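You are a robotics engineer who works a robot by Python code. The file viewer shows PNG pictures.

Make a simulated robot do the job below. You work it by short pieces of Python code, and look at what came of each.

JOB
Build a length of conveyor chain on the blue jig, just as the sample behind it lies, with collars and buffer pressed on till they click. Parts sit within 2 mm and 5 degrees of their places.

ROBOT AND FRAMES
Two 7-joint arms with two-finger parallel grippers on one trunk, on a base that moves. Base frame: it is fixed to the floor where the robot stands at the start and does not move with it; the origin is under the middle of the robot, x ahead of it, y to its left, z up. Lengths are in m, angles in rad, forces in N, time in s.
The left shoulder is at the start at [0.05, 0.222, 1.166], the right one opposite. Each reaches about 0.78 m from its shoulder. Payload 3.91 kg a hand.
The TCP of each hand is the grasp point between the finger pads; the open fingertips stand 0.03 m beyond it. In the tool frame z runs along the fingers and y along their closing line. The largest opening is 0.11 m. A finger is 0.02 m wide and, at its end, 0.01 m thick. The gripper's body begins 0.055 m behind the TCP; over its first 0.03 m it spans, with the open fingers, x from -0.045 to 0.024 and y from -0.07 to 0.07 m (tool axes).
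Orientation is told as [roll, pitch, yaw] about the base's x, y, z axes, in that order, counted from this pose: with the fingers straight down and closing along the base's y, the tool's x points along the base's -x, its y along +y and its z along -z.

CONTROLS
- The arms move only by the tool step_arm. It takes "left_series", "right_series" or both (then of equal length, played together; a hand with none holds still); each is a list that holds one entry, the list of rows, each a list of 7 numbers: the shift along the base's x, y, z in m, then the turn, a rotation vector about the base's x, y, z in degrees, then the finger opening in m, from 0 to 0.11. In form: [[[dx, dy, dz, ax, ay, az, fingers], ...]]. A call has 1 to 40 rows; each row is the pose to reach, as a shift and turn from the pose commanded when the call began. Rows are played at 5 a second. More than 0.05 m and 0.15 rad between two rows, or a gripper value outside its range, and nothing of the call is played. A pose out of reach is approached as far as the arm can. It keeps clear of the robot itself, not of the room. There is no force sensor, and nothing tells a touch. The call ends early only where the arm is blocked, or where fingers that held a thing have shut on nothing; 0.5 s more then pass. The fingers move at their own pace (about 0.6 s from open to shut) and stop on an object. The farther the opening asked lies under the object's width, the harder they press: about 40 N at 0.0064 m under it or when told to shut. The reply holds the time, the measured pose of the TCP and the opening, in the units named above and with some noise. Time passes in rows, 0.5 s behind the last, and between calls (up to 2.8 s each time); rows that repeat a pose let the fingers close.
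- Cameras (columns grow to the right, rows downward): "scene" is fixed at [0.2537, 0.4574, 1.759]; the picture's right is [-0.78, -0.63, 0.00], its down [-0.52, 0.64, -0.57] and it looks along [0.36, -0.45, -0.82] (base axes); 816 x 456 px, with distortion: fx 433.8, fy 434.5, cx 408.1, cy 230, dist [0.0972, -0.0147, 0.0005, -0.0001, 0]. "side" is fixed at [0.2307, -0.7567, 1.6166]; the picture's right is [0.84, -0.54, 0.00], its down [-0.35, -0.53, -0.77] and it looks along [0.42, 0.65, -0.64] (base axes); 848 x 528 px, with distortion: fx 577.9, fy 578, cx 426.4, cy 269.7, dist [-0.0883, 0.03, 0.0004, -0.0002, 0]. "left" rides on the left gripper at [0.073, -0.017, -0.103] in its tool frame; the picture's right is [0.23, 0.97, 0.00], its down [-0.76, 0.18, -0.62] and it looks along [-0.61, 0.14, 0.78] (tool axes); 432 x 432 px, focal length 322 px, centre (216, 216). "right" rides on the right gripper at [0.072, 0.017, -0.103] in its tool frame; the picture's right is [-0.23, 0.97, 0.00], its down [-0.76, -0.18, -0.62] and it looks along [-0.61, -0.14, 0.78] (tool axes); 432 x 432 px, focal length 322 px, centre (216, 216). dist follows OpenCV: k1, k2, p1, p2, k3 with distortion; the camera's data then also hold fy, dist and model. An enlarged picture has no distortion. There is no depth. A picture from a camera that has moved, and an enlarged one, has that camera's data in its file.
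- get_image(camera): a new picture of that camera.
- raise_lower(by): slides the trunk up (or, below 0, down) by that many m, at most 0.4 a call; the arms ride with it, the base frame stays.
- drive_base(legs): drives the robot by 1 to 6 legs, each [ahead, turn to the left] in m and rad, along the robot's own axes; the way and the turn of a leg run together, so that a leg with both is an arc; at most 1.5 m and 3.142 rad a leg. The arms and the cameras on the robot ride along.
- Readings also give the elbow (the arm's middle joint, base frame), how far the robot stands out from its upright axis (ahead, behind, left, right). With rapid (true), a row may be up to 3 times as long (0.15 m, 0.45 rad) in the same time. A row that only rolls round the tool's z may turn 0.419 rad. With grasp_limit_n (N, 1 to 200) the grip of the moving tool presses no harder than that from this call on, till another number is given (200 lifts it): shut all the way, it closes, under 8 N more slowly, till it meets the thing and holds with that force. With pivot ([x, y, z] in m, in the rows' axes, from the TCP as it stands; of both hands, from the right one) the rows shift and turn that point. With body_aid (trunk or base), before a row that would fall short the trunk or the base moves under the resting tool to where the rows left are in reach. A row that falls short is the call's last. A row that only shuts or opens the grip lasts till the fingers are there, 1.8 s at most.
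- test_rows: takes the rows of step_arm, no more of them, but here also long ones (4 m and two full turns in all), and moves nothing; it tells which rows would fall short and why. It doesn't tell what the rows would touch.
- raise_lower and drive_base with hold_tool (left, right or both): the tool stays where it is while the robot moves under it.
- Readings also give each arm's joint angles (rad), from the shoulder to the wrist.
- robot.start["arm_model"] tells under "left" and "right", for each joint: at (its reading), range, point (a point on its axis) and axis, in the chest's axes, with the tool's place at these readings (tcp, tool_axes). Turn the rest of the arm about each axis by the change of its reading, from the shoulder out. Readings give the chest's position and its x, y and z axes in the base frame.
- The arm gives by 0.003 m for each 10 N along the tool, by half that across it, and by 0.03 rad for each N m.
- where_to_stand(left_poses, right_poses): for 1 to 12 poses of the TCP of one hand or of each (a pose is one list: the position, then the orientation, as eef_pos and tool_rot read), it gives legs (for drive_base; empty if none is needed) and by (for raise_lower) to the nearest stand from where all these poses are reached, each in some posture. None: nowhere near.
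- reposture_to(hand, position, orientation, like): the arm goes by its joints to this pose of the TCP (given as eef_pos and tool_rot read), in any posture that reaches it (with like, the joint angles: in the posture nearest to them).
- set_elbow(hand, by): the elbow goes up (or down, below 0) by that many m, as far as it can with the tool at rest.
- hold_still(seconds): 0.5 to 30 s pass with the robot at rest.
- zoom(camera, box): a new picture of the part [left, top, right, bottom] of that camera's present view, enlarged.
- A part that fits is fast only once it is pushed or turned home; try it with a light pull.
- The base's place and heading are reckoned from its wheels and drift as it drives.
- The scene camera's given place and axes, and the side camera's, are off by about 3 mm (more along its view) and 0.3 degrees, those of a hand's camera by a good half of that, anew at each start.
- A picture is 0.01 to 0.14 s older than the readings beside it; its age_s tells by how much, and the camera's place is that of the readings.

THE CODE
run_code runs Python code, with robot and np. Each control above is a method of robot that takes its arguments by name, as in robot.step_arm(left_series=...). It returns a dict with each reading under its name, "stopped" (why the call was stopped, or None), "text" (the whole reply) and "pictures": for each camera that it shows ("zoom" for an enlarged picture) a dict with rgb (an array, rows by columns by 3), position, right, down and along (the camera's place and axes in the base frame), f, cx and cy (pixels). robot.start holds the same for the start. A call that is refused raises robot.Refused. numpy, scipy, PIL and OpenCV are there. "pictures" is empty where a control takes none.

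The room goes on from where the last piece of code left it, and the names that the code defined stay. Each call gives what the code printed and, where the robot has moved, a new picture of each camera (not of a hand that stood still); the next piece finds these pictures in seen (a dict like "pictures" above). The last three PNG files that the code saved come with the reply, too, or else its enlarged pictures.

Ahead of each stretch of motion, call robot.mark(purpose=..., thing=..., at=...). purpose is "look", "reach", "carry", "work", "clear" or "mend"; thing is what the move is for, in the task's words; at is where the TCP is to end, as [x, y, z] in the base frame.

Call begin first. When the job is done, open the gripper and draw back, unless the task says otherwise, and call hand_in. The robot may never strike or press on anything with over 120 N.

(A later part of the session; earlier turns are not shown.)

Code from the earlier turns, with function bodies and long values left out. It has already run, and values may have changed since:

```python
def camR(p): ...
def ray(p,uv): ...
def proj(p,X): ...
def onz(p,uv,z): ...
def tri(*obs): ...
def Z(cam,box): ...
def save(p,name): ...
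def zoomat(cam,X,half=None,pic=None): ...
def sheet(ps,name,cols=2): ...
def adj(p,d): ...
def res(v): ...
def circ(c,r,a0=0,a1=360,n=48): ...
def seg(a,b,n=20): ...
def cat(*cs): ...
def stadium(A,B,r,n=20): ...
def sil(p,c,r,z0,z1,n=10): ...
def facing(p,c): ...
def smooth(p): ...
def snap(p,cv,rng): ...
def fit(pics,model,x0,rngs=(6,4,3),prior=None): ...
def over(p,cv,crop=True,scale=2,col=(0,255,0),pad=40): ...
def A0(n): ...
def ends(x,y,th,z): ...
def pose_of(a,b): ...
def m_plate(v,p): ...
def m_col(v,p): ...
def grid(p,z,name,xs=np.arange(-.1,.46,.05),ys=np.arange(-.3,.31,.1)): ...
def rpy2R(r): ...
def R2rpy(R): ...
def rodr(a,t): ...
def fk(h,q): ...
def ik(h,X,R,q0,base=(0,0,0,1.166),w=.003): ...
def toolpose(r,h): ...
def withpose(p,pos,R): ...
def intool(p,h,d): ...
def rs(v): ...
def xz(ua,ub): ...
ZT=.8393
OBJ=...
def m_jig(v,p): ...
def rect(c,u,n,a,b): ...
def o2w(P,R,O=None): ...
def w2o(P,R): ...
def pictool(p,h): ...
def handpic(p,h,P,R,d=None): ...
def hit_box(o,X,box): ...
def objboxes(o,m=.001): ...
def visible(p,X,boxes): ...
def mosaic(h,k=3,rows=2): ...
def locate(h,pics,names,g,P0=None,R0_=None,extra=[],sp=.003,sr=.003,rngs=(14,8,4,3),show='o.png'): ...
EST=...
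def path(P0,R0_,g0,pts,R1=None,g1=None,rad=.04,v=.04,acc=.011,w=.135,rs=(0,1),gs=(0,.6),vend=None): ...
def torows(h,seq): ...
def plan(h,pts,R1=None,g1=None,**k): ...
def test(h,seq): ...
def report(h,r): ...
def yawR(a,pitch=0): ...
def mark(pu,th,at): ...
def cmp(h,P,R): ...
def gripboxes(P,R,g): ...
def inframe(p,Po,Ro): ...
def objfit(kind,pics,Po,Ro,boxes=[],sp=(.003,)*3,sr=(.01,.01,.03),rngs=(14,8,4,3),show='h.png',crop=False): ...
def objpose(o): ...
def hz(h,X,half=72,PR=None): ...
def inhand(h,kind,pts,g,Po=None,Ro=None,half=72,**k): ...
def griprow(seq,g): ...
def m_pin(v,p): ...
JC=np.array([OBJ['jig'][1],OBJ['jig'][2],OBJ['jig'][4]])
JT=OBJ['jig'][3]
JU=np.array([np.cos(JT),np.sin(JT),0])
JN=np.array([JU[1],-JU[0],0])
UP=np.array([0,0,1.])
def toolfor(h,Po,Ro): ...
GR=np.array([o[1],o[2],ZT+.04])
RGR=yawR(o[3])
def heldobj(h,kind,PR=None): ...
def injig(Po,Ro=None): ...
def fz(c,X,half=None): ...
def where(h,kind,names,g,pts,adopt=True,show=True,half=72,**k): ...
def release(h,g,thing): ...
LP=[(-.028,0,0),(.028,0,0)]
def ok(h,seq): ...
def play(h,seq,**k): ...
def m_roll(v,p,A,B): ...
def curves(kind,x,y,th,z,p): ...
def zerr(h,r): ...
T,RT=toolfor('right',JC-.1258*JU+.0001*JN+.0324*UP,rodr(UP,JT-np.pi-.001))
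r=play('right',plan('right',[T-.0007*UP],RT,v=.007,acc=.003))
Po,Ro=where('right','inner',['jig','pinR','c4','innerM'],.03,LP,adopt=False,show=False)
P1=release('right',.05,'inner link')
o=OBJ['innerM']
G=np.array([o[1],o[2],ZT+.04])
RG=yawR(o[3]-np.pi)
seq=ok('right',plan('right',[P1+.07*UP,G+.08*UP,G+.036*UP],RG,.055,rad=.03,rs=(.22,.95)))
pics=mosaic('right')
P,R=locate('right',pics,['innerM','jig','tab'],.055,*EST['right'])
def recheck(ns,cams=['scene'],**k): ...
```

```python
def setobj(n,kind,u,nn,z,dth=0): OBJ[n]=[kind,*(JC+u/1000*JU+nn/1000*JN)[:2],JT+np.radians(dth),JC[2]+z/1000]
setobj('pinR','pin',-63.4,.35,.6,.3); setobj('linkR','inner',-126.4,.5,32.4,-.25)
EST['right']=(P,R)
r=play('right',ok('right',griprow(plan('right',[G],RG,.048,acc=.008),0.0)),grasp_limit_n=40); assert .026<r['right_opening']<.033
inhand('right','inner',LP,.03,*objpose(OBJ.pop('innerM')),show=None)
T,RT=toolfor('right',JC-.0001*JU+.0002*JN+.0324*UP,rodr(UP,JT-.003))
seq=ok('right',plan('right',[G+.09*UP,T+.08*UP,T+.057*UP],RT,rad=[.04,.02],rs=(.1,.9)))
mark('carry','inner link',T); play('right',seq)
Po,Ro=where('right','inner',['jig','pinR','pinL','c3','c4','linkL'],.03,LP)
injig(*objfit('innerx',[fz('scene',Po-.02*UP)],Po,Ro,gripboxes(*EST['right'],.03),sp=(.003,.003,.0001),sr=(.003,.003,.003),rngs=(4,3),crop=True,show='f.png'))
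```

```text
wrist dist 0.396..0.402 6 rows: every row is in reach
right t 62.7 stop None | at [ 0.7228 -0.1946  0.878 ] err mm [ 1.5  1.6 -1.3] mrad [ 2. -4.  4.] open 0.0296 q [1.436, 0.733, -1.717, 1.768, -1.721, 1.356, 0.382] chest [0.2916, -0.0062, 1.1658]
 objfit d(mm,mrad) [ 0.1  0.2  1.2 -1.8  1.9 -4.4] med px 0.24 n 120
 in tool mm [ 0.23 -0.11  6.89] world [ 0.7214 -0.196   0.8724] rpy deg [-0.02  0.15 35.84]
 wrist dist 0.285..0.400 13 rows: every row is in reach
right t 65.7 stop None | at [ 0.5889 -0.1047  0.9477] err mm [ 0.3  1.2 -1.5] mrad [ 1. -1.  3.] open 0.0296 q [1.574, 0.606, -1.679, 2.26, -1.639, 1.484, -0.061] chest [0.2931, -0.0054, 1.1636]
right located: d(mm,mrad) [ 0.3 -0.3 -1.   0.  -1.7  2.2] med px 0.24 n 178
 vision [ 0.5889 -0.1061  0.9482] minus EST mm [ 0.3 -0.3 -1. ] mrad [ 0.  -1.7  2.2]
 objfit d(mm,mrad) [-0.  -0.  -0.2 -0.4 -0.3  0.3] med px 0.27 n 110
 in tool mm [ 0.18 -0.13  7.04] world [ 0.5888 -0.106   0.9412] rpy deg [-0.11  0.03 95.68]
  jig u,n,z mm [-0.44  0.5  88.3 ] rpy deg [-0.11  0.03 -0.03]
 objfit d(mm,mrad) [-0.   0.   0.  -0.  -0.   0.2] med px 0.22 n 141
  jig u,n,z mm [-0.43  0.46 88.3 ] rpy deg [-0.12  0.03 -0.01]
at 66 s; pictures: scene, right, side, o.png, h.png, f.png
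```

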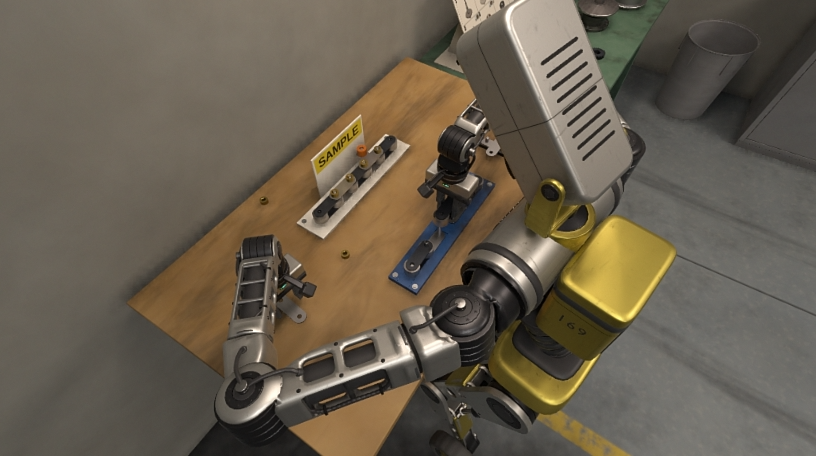

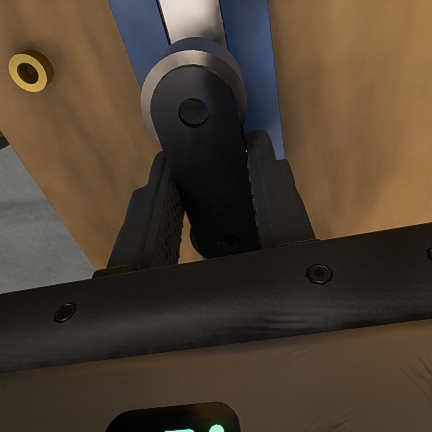

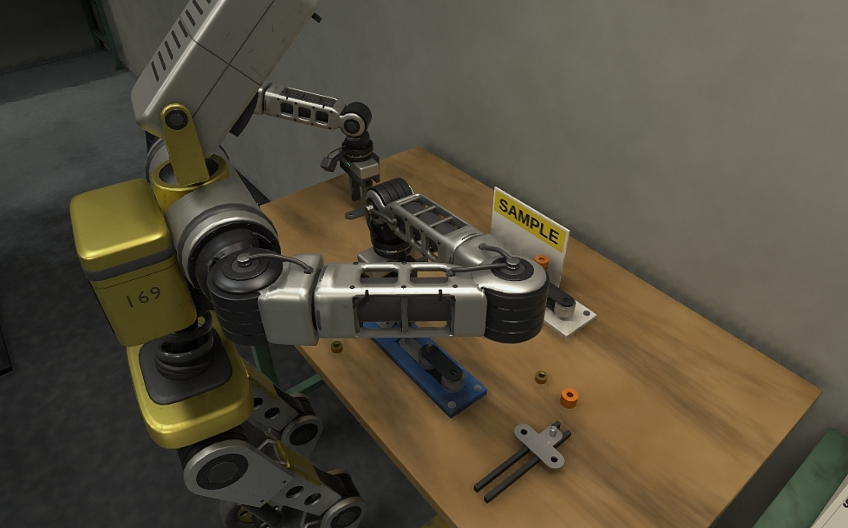

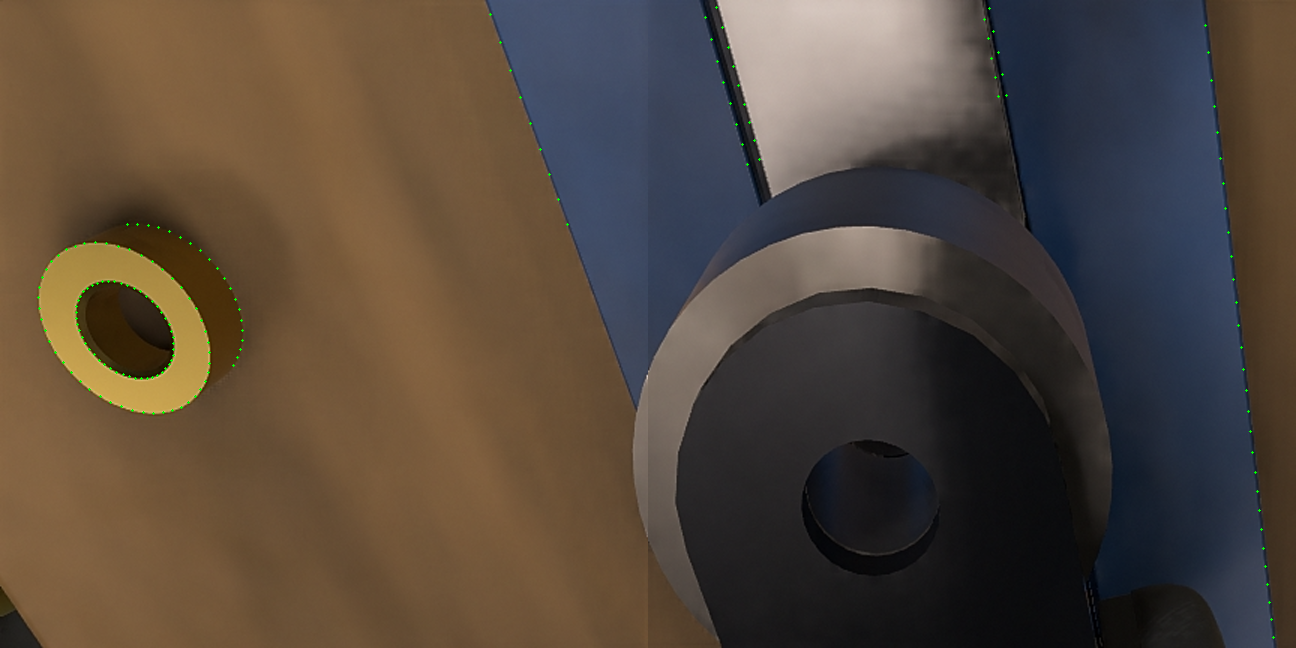

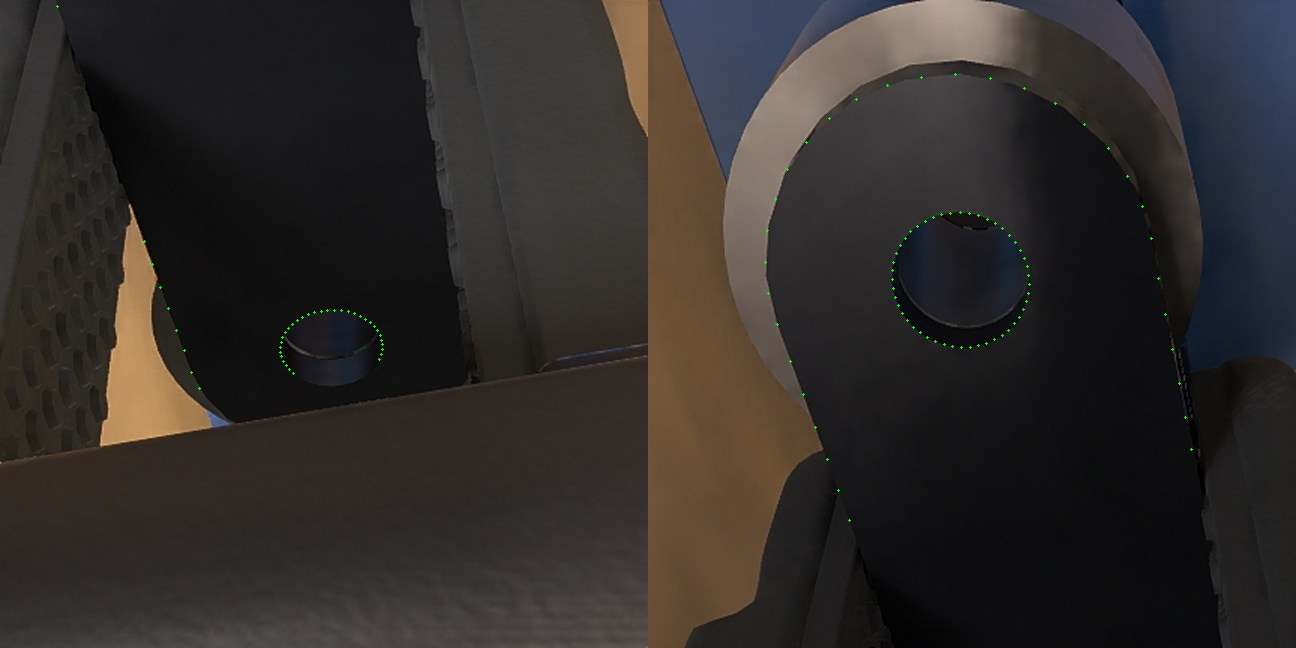

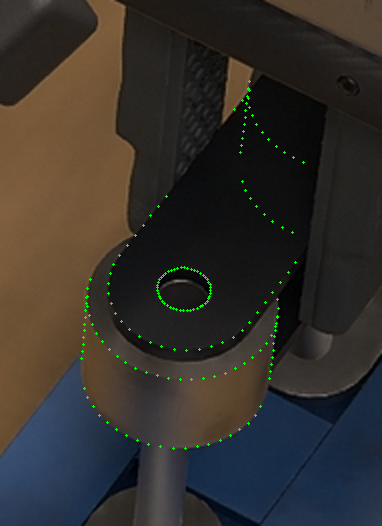

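```python
T,RT=toolfor('right',JC-.0001*JU+.0003*JN+.0324*UP,rodr(UP,JT-.002))
r=play('right',plan('right',[T+.052*UP,T+.038*UP],RT,v=.006,acc=.003,rad=.002,rs=(0,.3))); assert zerr('right',r)<.003
r=play('right',plan('right',[T-.0007*UP],RT,v=.007,acc=.003))
Po,Ro=where('right','inner',['jig','pinL','c3'],.03,LP,adopt=False,show=False)
injig(*objfit('innerx',[fz('scene',Po-.02*UP)],Po,Ro,gripboxes(*EST['right'],.03),sp=(.003,.003,.0001),sr=(.003,.003,.003),rngs=(4,3),crop=True,show='f.png'))
```

```text
right t 66.9 stop None | at [ 0.5898 -0.1063  0.931 ] err mm [ 1.1 -0.5  0.7] mrad [ 0. -2.  2.] open 0.0296 q [1.538, 0.602, -1.71, 2.251, -1.693, 1.463, -0.059] chest [0.2931, -0.0055, 1.1636]
right t 68.8 stop None | at [ 0.5903 -0.1051  0.8923] err mm [1.6 0.7 0.7] mrad [ 0. -2.  2.] open 0.0296 q [1.459, 0.592, -1.777, 2.218, -1.812, 1.412, -0.061] chest [0.293, -0.0054, 1.1637]
right located: d(mm,mrad) [-0.1  0.1  1.1  0.7 -4.3  1.3] med px 0.39 n 106
 vision [ 0.5886 -0.1057  0.8927] minus EST mm [-0.1  0.1  1.1] mrad [ 0.7 -4.3  1.3]
 objfit d(mm,mrad) [ 0.   0.   0.  -1.8  0.1  0.2] med px 0.26 n 95
 in tool mm [ 0.21 -0.11  7.  ] world [ 0.5885 -0.1055  0.8857] rpy deg [-0.24  0.09 95.68]
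  jig u,n,z mm [ 0.09  0.23 32.81] rpy deg [-0.24  0.09 -0.02]
 objfit d(mm,mrad) [ 0.1 -0.2  0.  -0.1  0.1  0.1] med px 0.27 n 132
  jig u,n,z mm [-0.09  0.29 32.81] rpy deg [-0.23  0.09 -0.02]
at 69 s; pictures: scene, right, side, h.png, f.png
```

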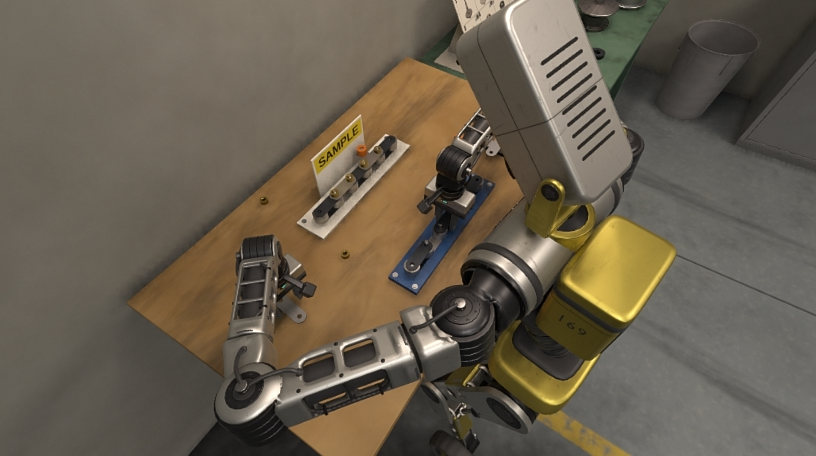

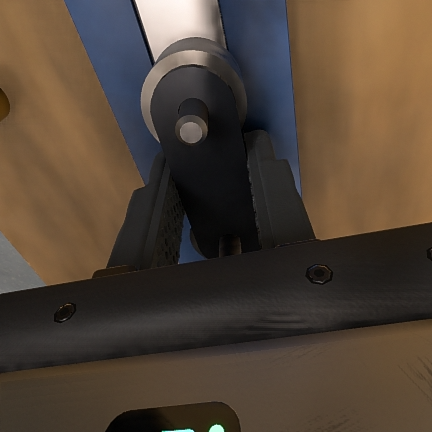

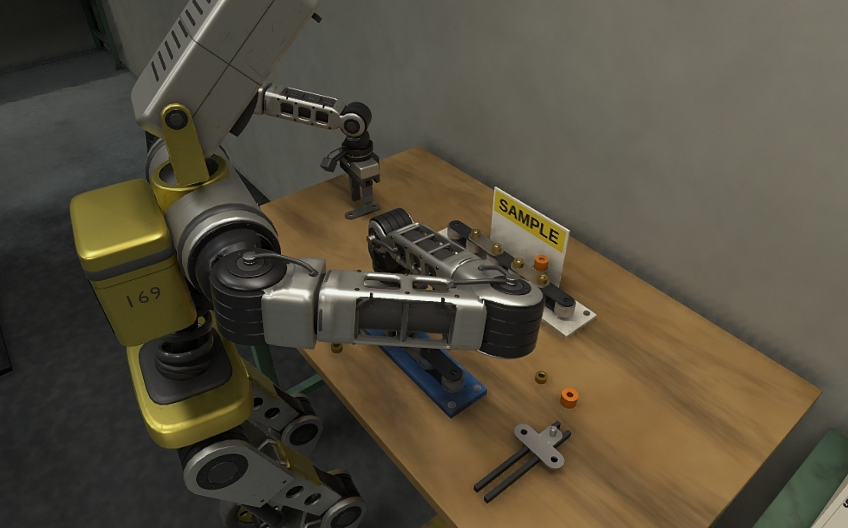

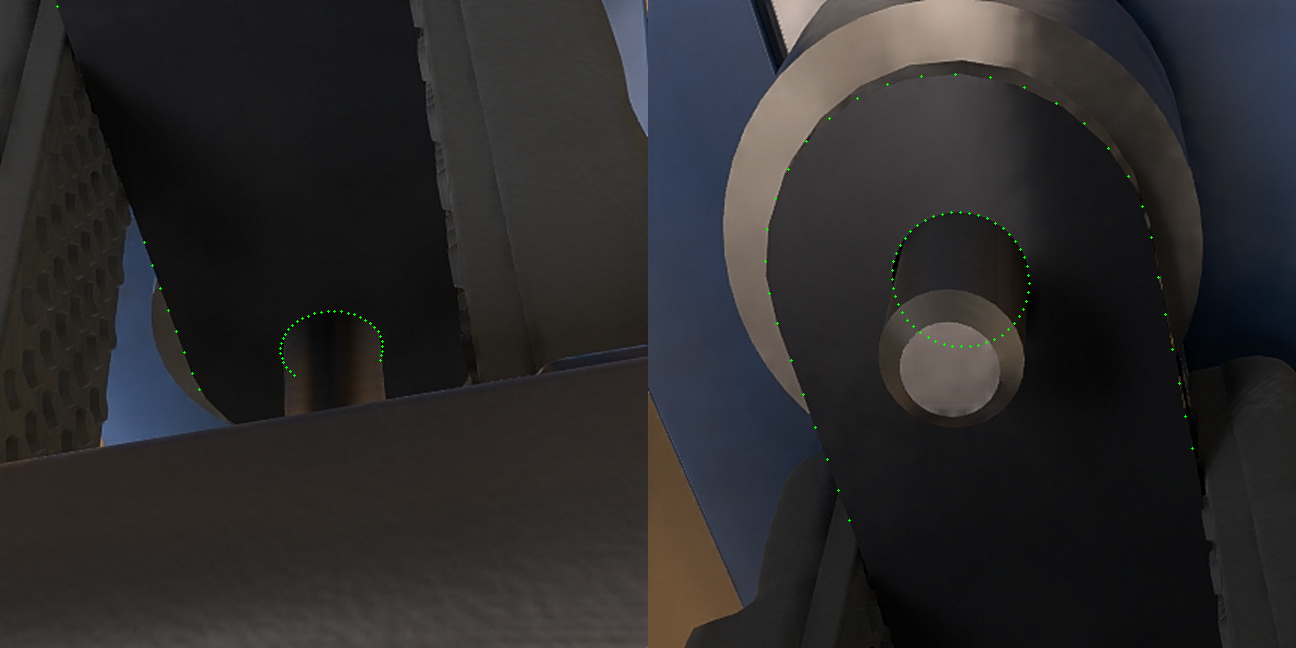

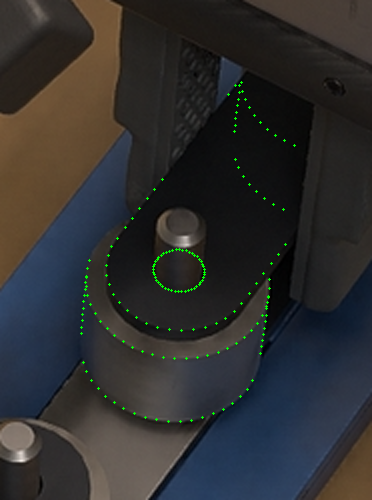

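```python
def m_tab(v,p):
    # object frame: x along plate, tab towards +y; v: half width, end, corner radius, stud y, stud h, stud r, top r
    w,e,rc,sy,sh,sr,tr=v
    return cat(seg([w,.016,0],[w,e-rc,0],12),seg([-w,.016,0],[-w,e-rc,0],12),seg([w-rc,e,0],[rc-w,e,0],8),circ([w-rc,e-rc,0],rc,0,90,8),circ([rc-w,e-rc,0],rc,90,180,8),
               circ([0,sy,sh],tr,n=24),sil(p,np.array([0,sy]),sr,.002,sh-.003),circ([0,sy,0],sr,facing(p,[0,sy])-70,facing(p,[0,sy])+70,10))
ps=[inframe(p,*objpose(OBJ['tab'])) for p in A0('tab')]
x,q=fit(ps,m_tab,[.013,.044,.008,.031,.017,.005,.0035],rngs=(8,5,3)); print(x*1000,q); TAB=x
sheet([over(p,m_tab(x,p),scale=4) for p in ps],'t.png')
print([onz(ps[1],uv,-.004).round(4) for uv in [(540,129),(558,146),(602,183),(621,200)]])
```

```text
[13.8828 44.9393  7.5854 31.0393 16.9991  5.0543  3.8341] (0.32, 192, 204)
[array([-0.014 ,  0.0593, -0.004 ]), array([-0.0072,  0.0589, -0.004 ]), array([ 0.0081,  0.0591, -0.004 ]), array([ 0.0149,  0.0589, -0.004 ])]
at 69 s; pictures: t.png
```

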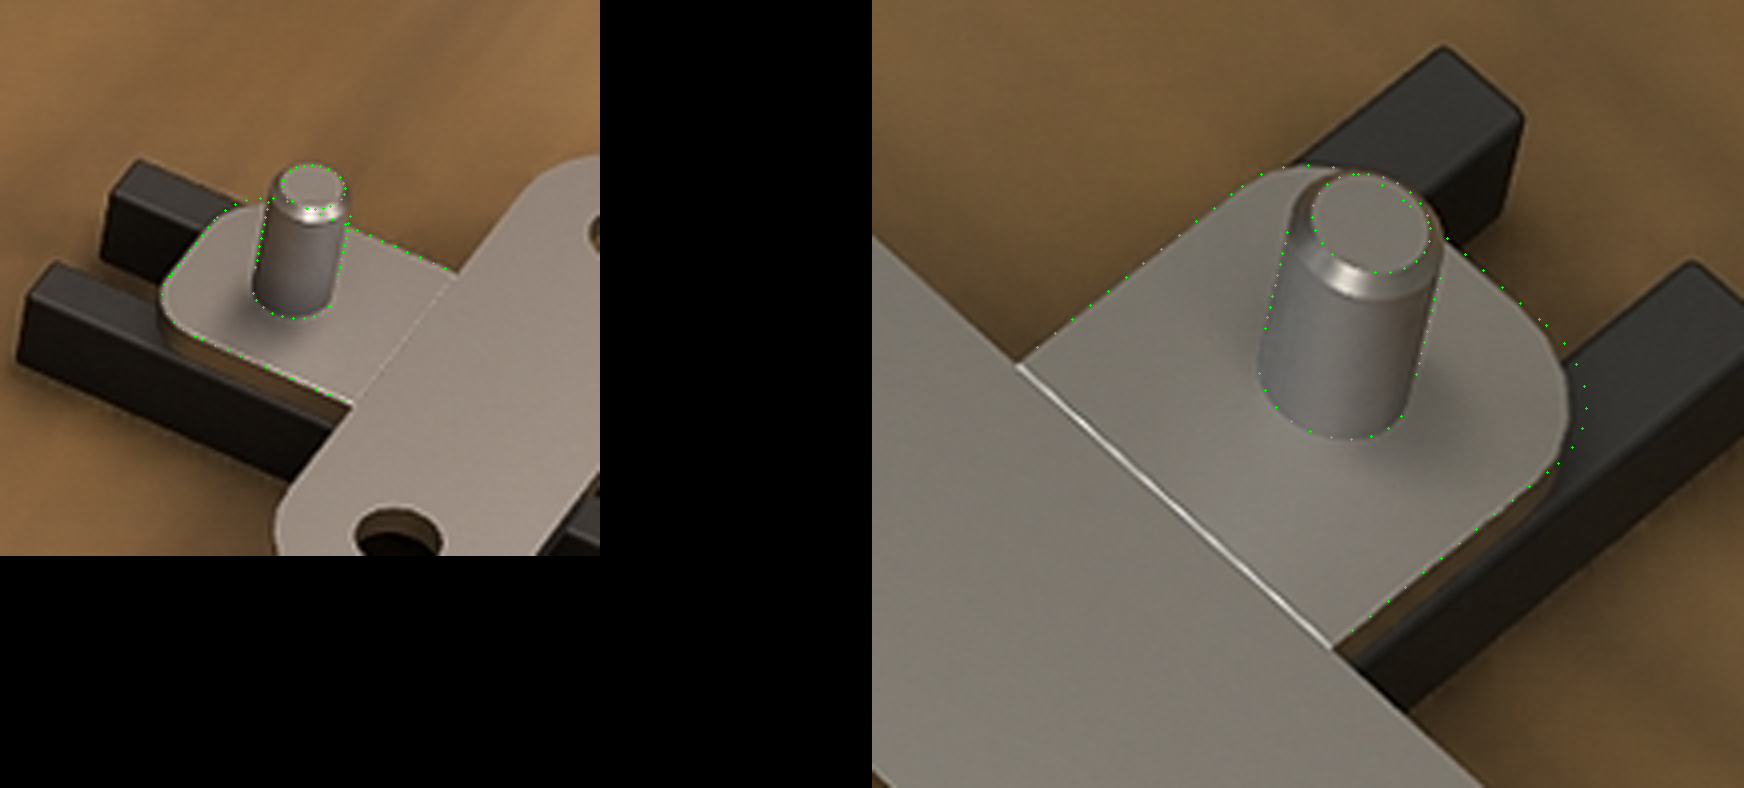

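```python
TAB=[.014,.045,.008,.031,.017,.005,.0035]
_c3=curves
def curves(kind,x,y,th,z,p):
    if kind=='tabp':
        R=rodr(UP,th); c=np.array([x,y,z]); X,T=m_tab(TAB,{'position':R.T@(p['position']-c)})
        return cat(_c3('plate',x,y,th,z,p),(X@R.T+c,T@R.T))
    return _c3(kind,x,y,th,z,p)
_ob=objboxes
def objboxes(o,m=.001):
    if o[0]=='tabp':
        c,R=objpose(o); return _ob(['plate']+list(o[1:]))+[(c,R,[-.0145,0,-.0045],[.0145,.0455,m]),(c,R,[-.0055,.0255,0],[.0055,.0365,.0175])]
    return _ob(o,m)
OBJ['tab'][0]='tabp'
setobj('linkM','inner',0,.25,32.5,0)
P1=release('right',.05,'inner link')
Po,Ro=objpose(OBJ['tab']); G=Po+Ro@np.array([0,.015,-.0032+.03]); RG=yawR(OBJ['tab'][3])
seq=ok('right',plan('right',[P1+.075*UP,G+.08*UP,G+.02*UP],RG,.08,rad=.03,gs=(.15,.6)))
mark('reach','tabbed outer plate',G); play('right',seq)
pics=mosaic('right'); P,R=locate('right',pics,['tab','buffer'],.08,*EST['right']); cmp('right',P,R)
recheck(['linkL','linkM','linkR'],show=None)
def m_top(v,p): return cat(circ(v[:3],.00345,n=30),sil(p,np.array(v[:2]),.00497,v[2]-.012,v[2]-.003),circ([v[0],v[1],v[2]-.002],.00497,facing(p,v)-70,facing(p,v)+70,12))
PINS=[JC+u*JU+.0003*JN+.0496*UP for u in(.0945,.0315,-.0315,-.0945)]
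def pintop(i,cams=['scene']):
    ps=[fz(c,PINS[i]) for c in cams]; x,q=fit(ps,m_top,PINS[i],rngs=(4,3),prior=[1,1,1e-6]); print('pin',i+1,q,end=''); injig(x); return x
for i in range(4): pintop(i)
```

```text
right t 69.4 stop None | at [ 0.5898 -0.1054  0.8906] err mm [ 1.1  0.4 -1. ] mrad [ 0. -2.  2.] open 0.0497 q [1.456, 0.592, -1.777, 2.217, -1.813, 1.41, -0.063] chest [0.2929, -0.0054, 1.1637]
 wrist dist 0.276..0.390 15 rows: every row is in reach
right t 72.7 stop None | at [ 0.6611 -0.4301  0.9011] err mm [ 0.4 -0.2 -1.2] mrad [8. 1. 3.] open 0.0785 q [1.428, 1.382, -1.66, 1.81, -1.644, 1.354, -1.281] chest [0.2935, -0.0053, 1.1686]
right located: d(mm,mrad) [-1.  -0.5  0.1  2.5  0.2  4.6] med px 0.26 n 292
 vision [ 0.6597 -0.4304  0.9024] minus EST mm [-1.  -0.5  0.1] mrad [2.5 0.2 4.6]
linkL objfit d(mm,mrad) [ 0.3 -0.  -0.   0.   0.  -2.8] med px 0.18 n 115
  jig u,n,z mm [125.87   0.61  32.4 ] rpy deg [ 0.   -0.   -0.16]
linkM objfit d(mm,mrad) [ 0.2 -0.1  0.   0.  -0.  -0.3] med px 0.15 n 76
  jig u,n,z mm [-0.12  0.44 32.5 ] rpy deg [-0.   -0.   -0.02]
linkR objfit d(mm,mrad) [ 0.2 -0.2  0.   0.   0.  -1.2] med px 0.21 n 125
  jig u,n,z mm [-126.61    0.71   32.4 ] rpy deg [ 0.   -0.   -0.32]
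pin 1 (0.26, 57, 62)  jig u,n,z mm [94.56  0.96 49.6 ]
pin 2 (0.21, 60, 62)  jig u,n,z mm [31.58  0.71 49.6 ]
pin 3 (0.24, 60, 62)  jig u,n,z mm [-31.9    0.48  49.6 ]
pin 4 (0.19, 60, 62)  jig u,n,z mm [-94.97   0.81  49.6 ]
at 73 s; pictures: scene, right, side, o.png
```

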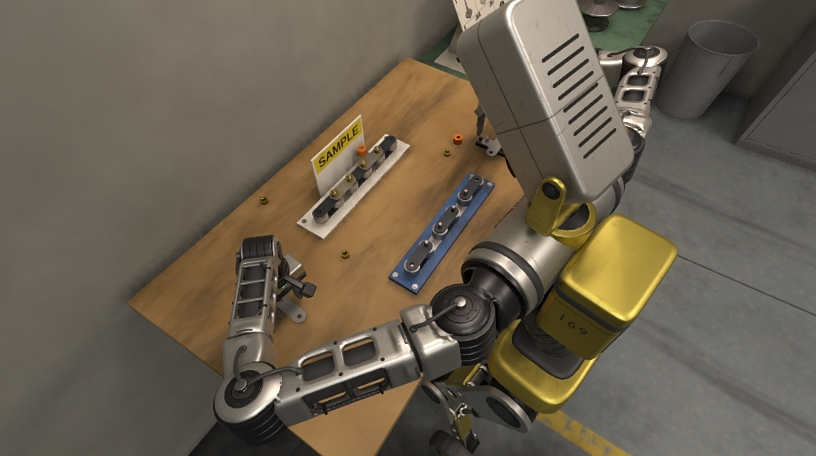

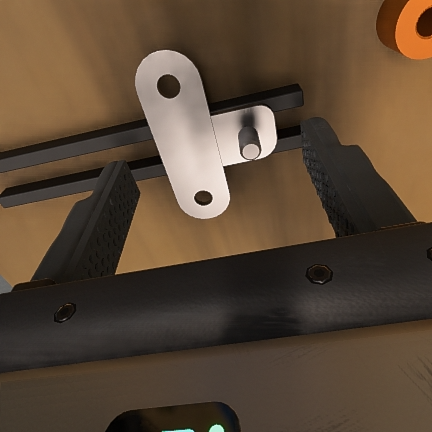

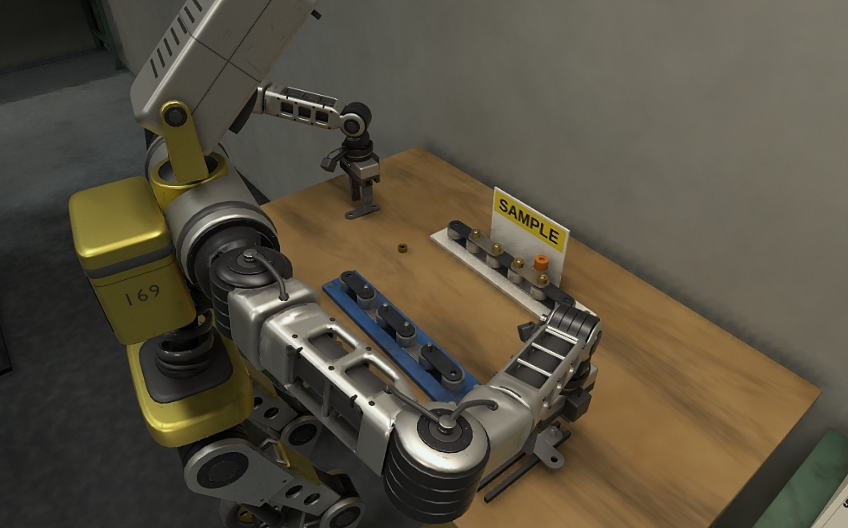

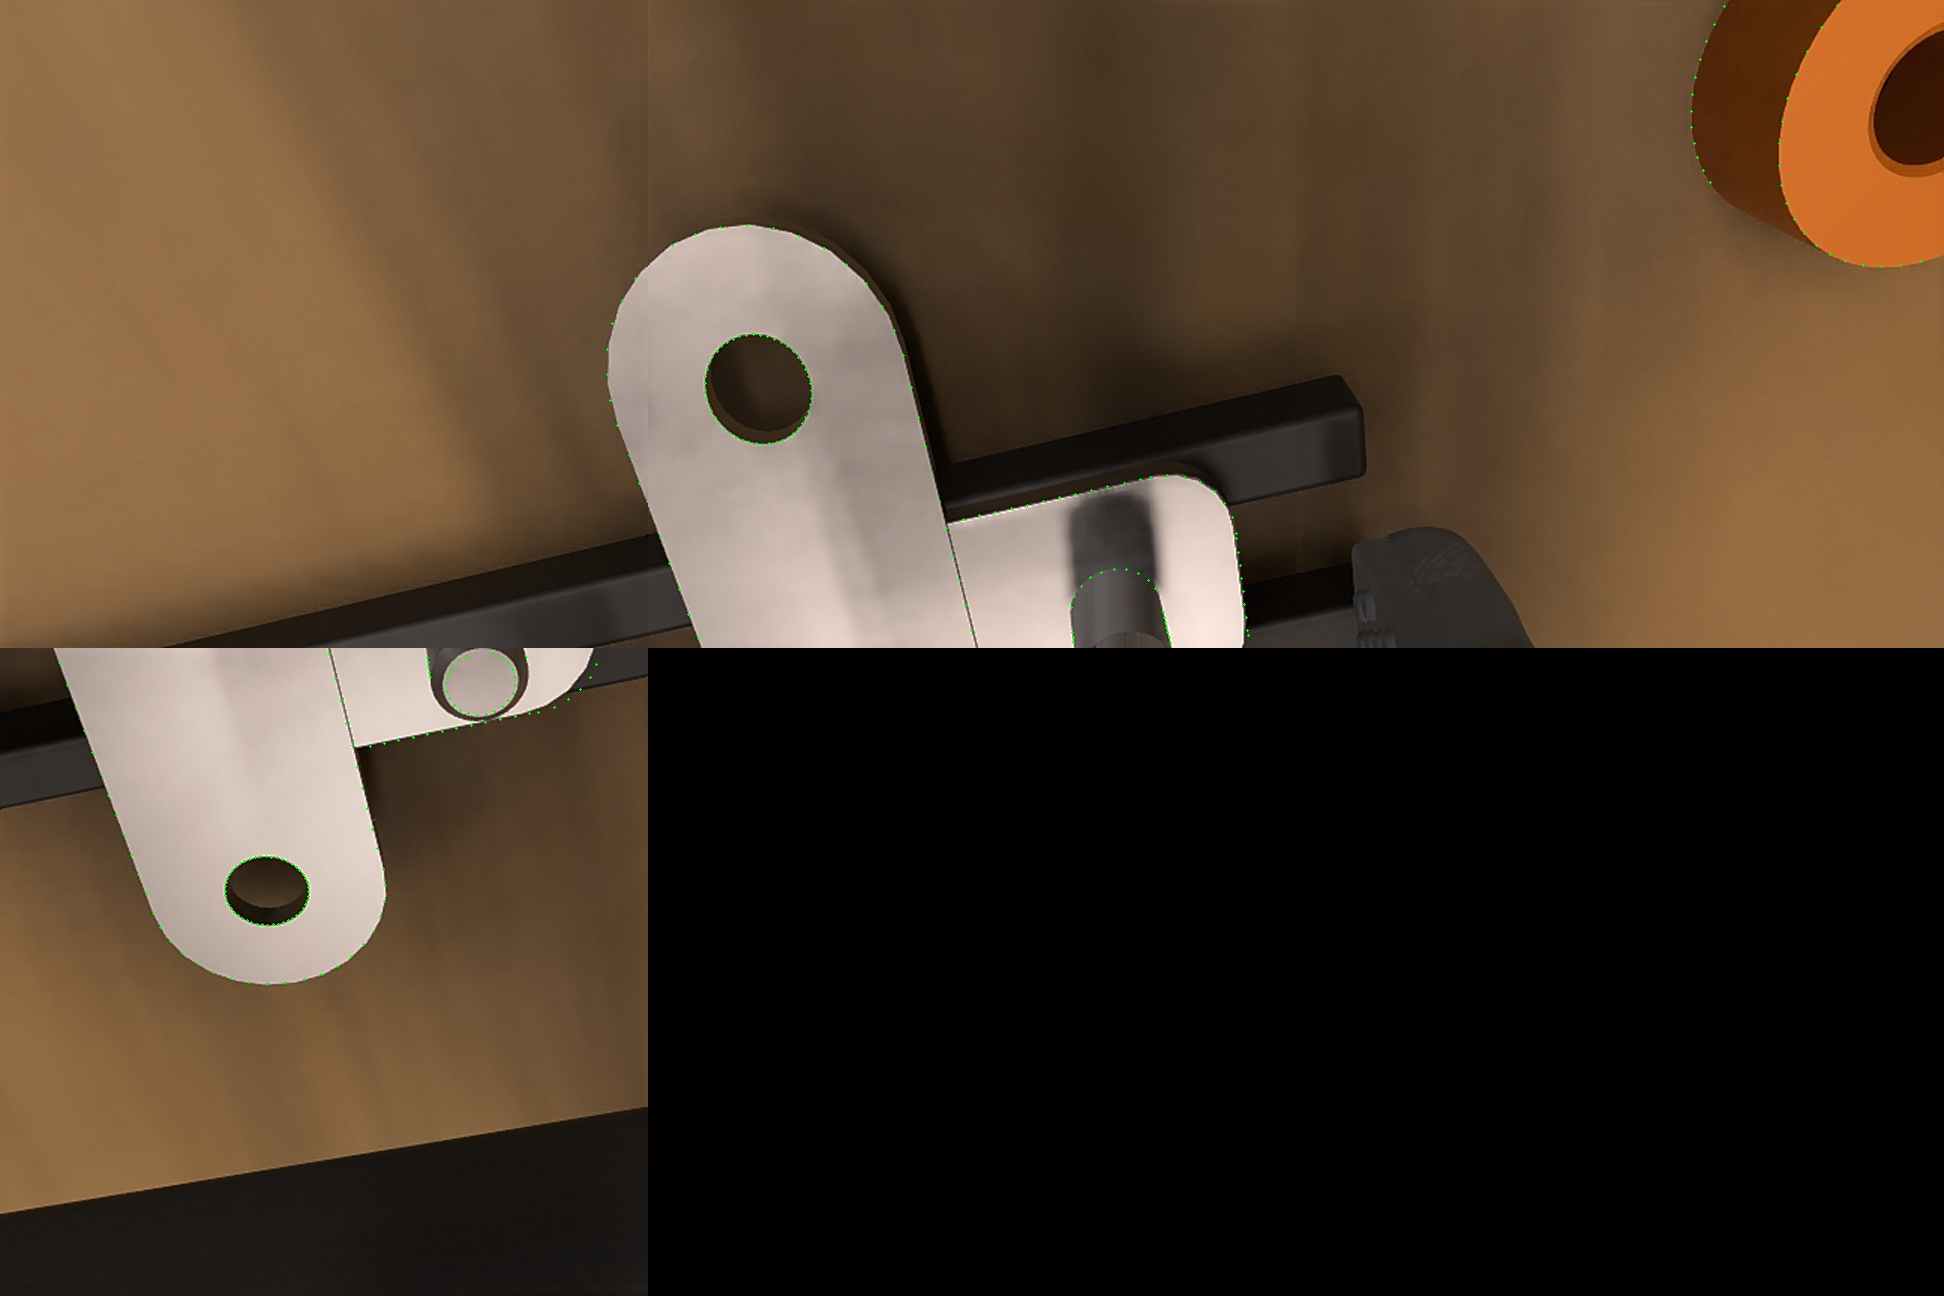

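```python
TAB=[.01375,.04475,.009,.031,.017,.005,.0038]
def pintop(i,cams=['scene','side']):
    ps=[fz(c,PINS[i]) for c in cams]; x,q=fit(ps,m_top,PINS[i],rngs=(4,3),prior=[1,1,1e-6 if len(cams)==1 else 1]); print('pin',i+1,q,end=''); injig(x); return x
for i in range(4): PINS[i]=pintop(i)
EST['right']=(P,R); G=G-.0003*UP
r=play('right',ok('right',griprow(plan('right',[G],RG,.074,acc=.004),0.0)),grasp_limit_n=25); assert .056<r['right_opening']<.063
TP=[(-.028,0.008,0),(.028,0.008,0)]
inhand('right','tabp',TP,.06,*objpose(OBJ['tab']))
```

```text
pin 1 (0.41, 116, 124)  jig u,n,z mm [94.71  0.77 49.62]
pin 2 (0.44, 120, 124)  jig u,n,z mm [31.73  0.51 49.7 ]
pin 3 (0.47, 114, 124)  jig u,n,z mm [-31.74   0.3   49.72]
pin 4 (0.47, 114, 124)  jig u,n,z mm [-94.7    0.53  49.78]
 wrist dist 0.390..0.395 6 rows: every row is in reach
right t 75.1 stop None | at [ 0.6622 -0.4299  0.8821] err mm [ 1.5 -0.   0.1] mrad [ 1. -4. -5.] open 0.0593 q [1.386, 1.363, -1.677, 1.794, -1.676, 1.295, -1.262] chest [0.2935, -0.0053, 1.1686]
 objfit d(mm,mrad) [-0.1 -0.2 -0.1 -0.3  4.7  3. ] med px 0.25 n 287
 in tool mm [ -0.19 -15.09  26.58] world [ 0.6457 -0.4316  0.8554] rpy deg [ -0.27   0.01 -84.12]
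at 75 s; pictures: scene, right, side, h.png
```

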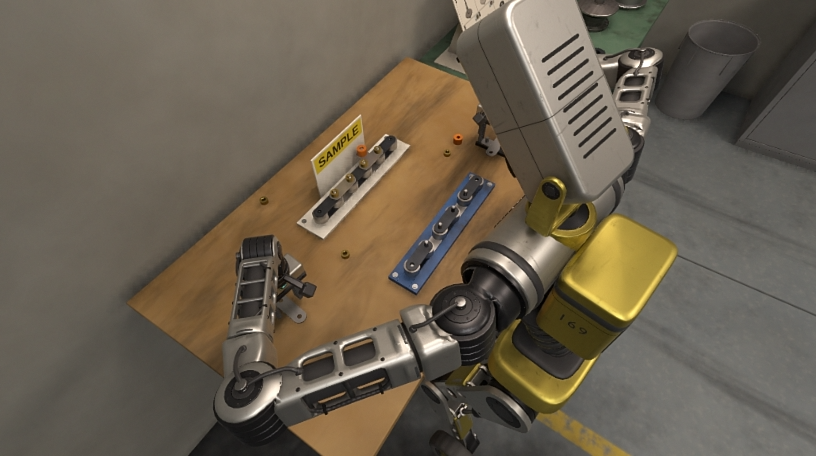

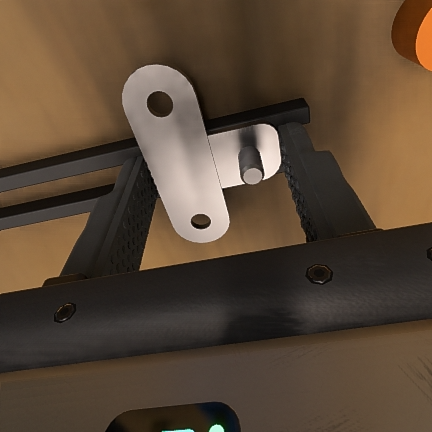

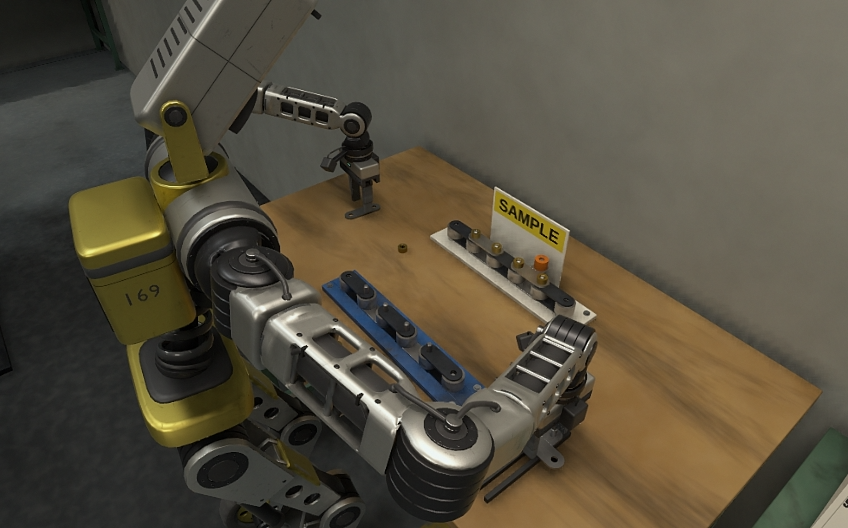

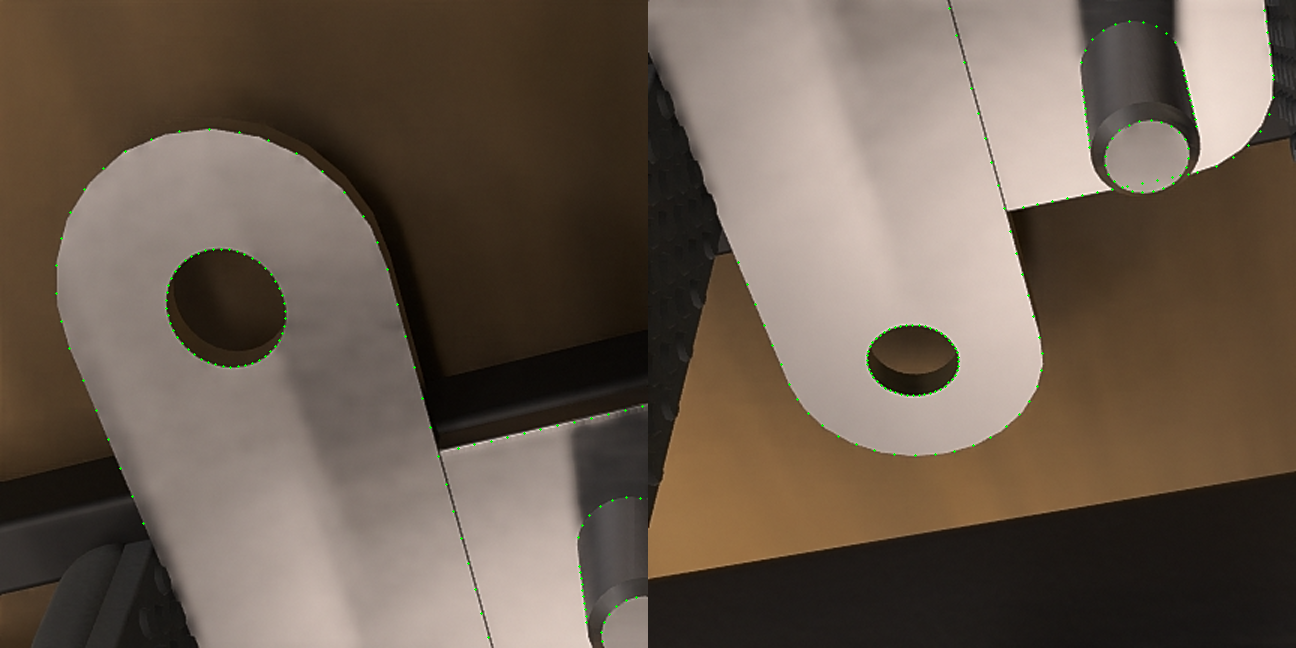

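```python
del OBJ['tab']
setobj('pinL','pin',63.2,.62,.65,-.24); setobj('pinR','pin',-63.22,.42,.7,.21); setobj('linkL','inner',126,.42,32.45,-.16); setobj('linkM','inner',0.03,.25,32.55,0); setobj('linkR','inner',-126.3,.45,32.55,-.3)
T,RT=toolfor('right',JC-.06322*JU+.0004*JN+.0365*UP,rodr(UP,JT-np.pi+.0036))
seq=ok('right',plan('right',[G+.075*UP,T+.048*UP,T+.024*UP],RT,rad=[.05,.02],rs=(.1,.9)))
mark('carry','tabbed outer plate',T); play('right',seq)
Po,Ro=where('right','tabp',['jig','linkM','linkR','c3','c4'],.06,TP)
injig(*objfit('tabp',[fz('scene',Po)],Po,Ro,gripboxes(*EST['right'],.06),sp=(.003,.003,.0001),sr=(.003,.003,.003),rngs=(4,3),crop=True,show='f.png'))
```

```text
wrist dist 0.282..0.393 12 rows: every row is in reach
right t 77.8 stop None | at [ 0.6107 -0.1648  0.94  ] err mm [ 0.9  2.  -0. ] mrad [ 1.  1. -5.] open 0.0593 q [1.573, 0.824, -1.707, 2.255, -1.66, 1.464, -0.271] chest [0.293, -0.0051, 1.1647]
right located: d(mm,mrad) [ 0.2  0.6  0.8 -1.  -1.8 -5.2] med px 0.28 n 130
 vision [ 0.61   -0.1661  0.9408] minus EST mm [0.2 0.6 0.8] mrad [-1.  -1.8 -5.2]
 objfit d(mm,mrad) [-0.   0.  -0.  -0.6  0.6  0. ] med px 0.24 n 284
 in tool mm [ -0.18 -15.11  26.61] world [ 0.5951 -0.1677  0.9141] rpy deg [  0.06  -0.1  -84.39]
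  jig u,n,z mm [-62.53   0.66  61.24] rpy deg [  0.06  -0.1  179.91]
 objfit d(mm,mrad) [ 0.5 -0.  -0.   0.4  0.5 -0.1] med px 0.22 n 195
  jig u,n,z mm [-62.62   1.12  61.24] rpy deg [  0.04  -0.07 179.9 ]
at 78 s; pictures: scene, right, side, o.png, h.png, f.png
```

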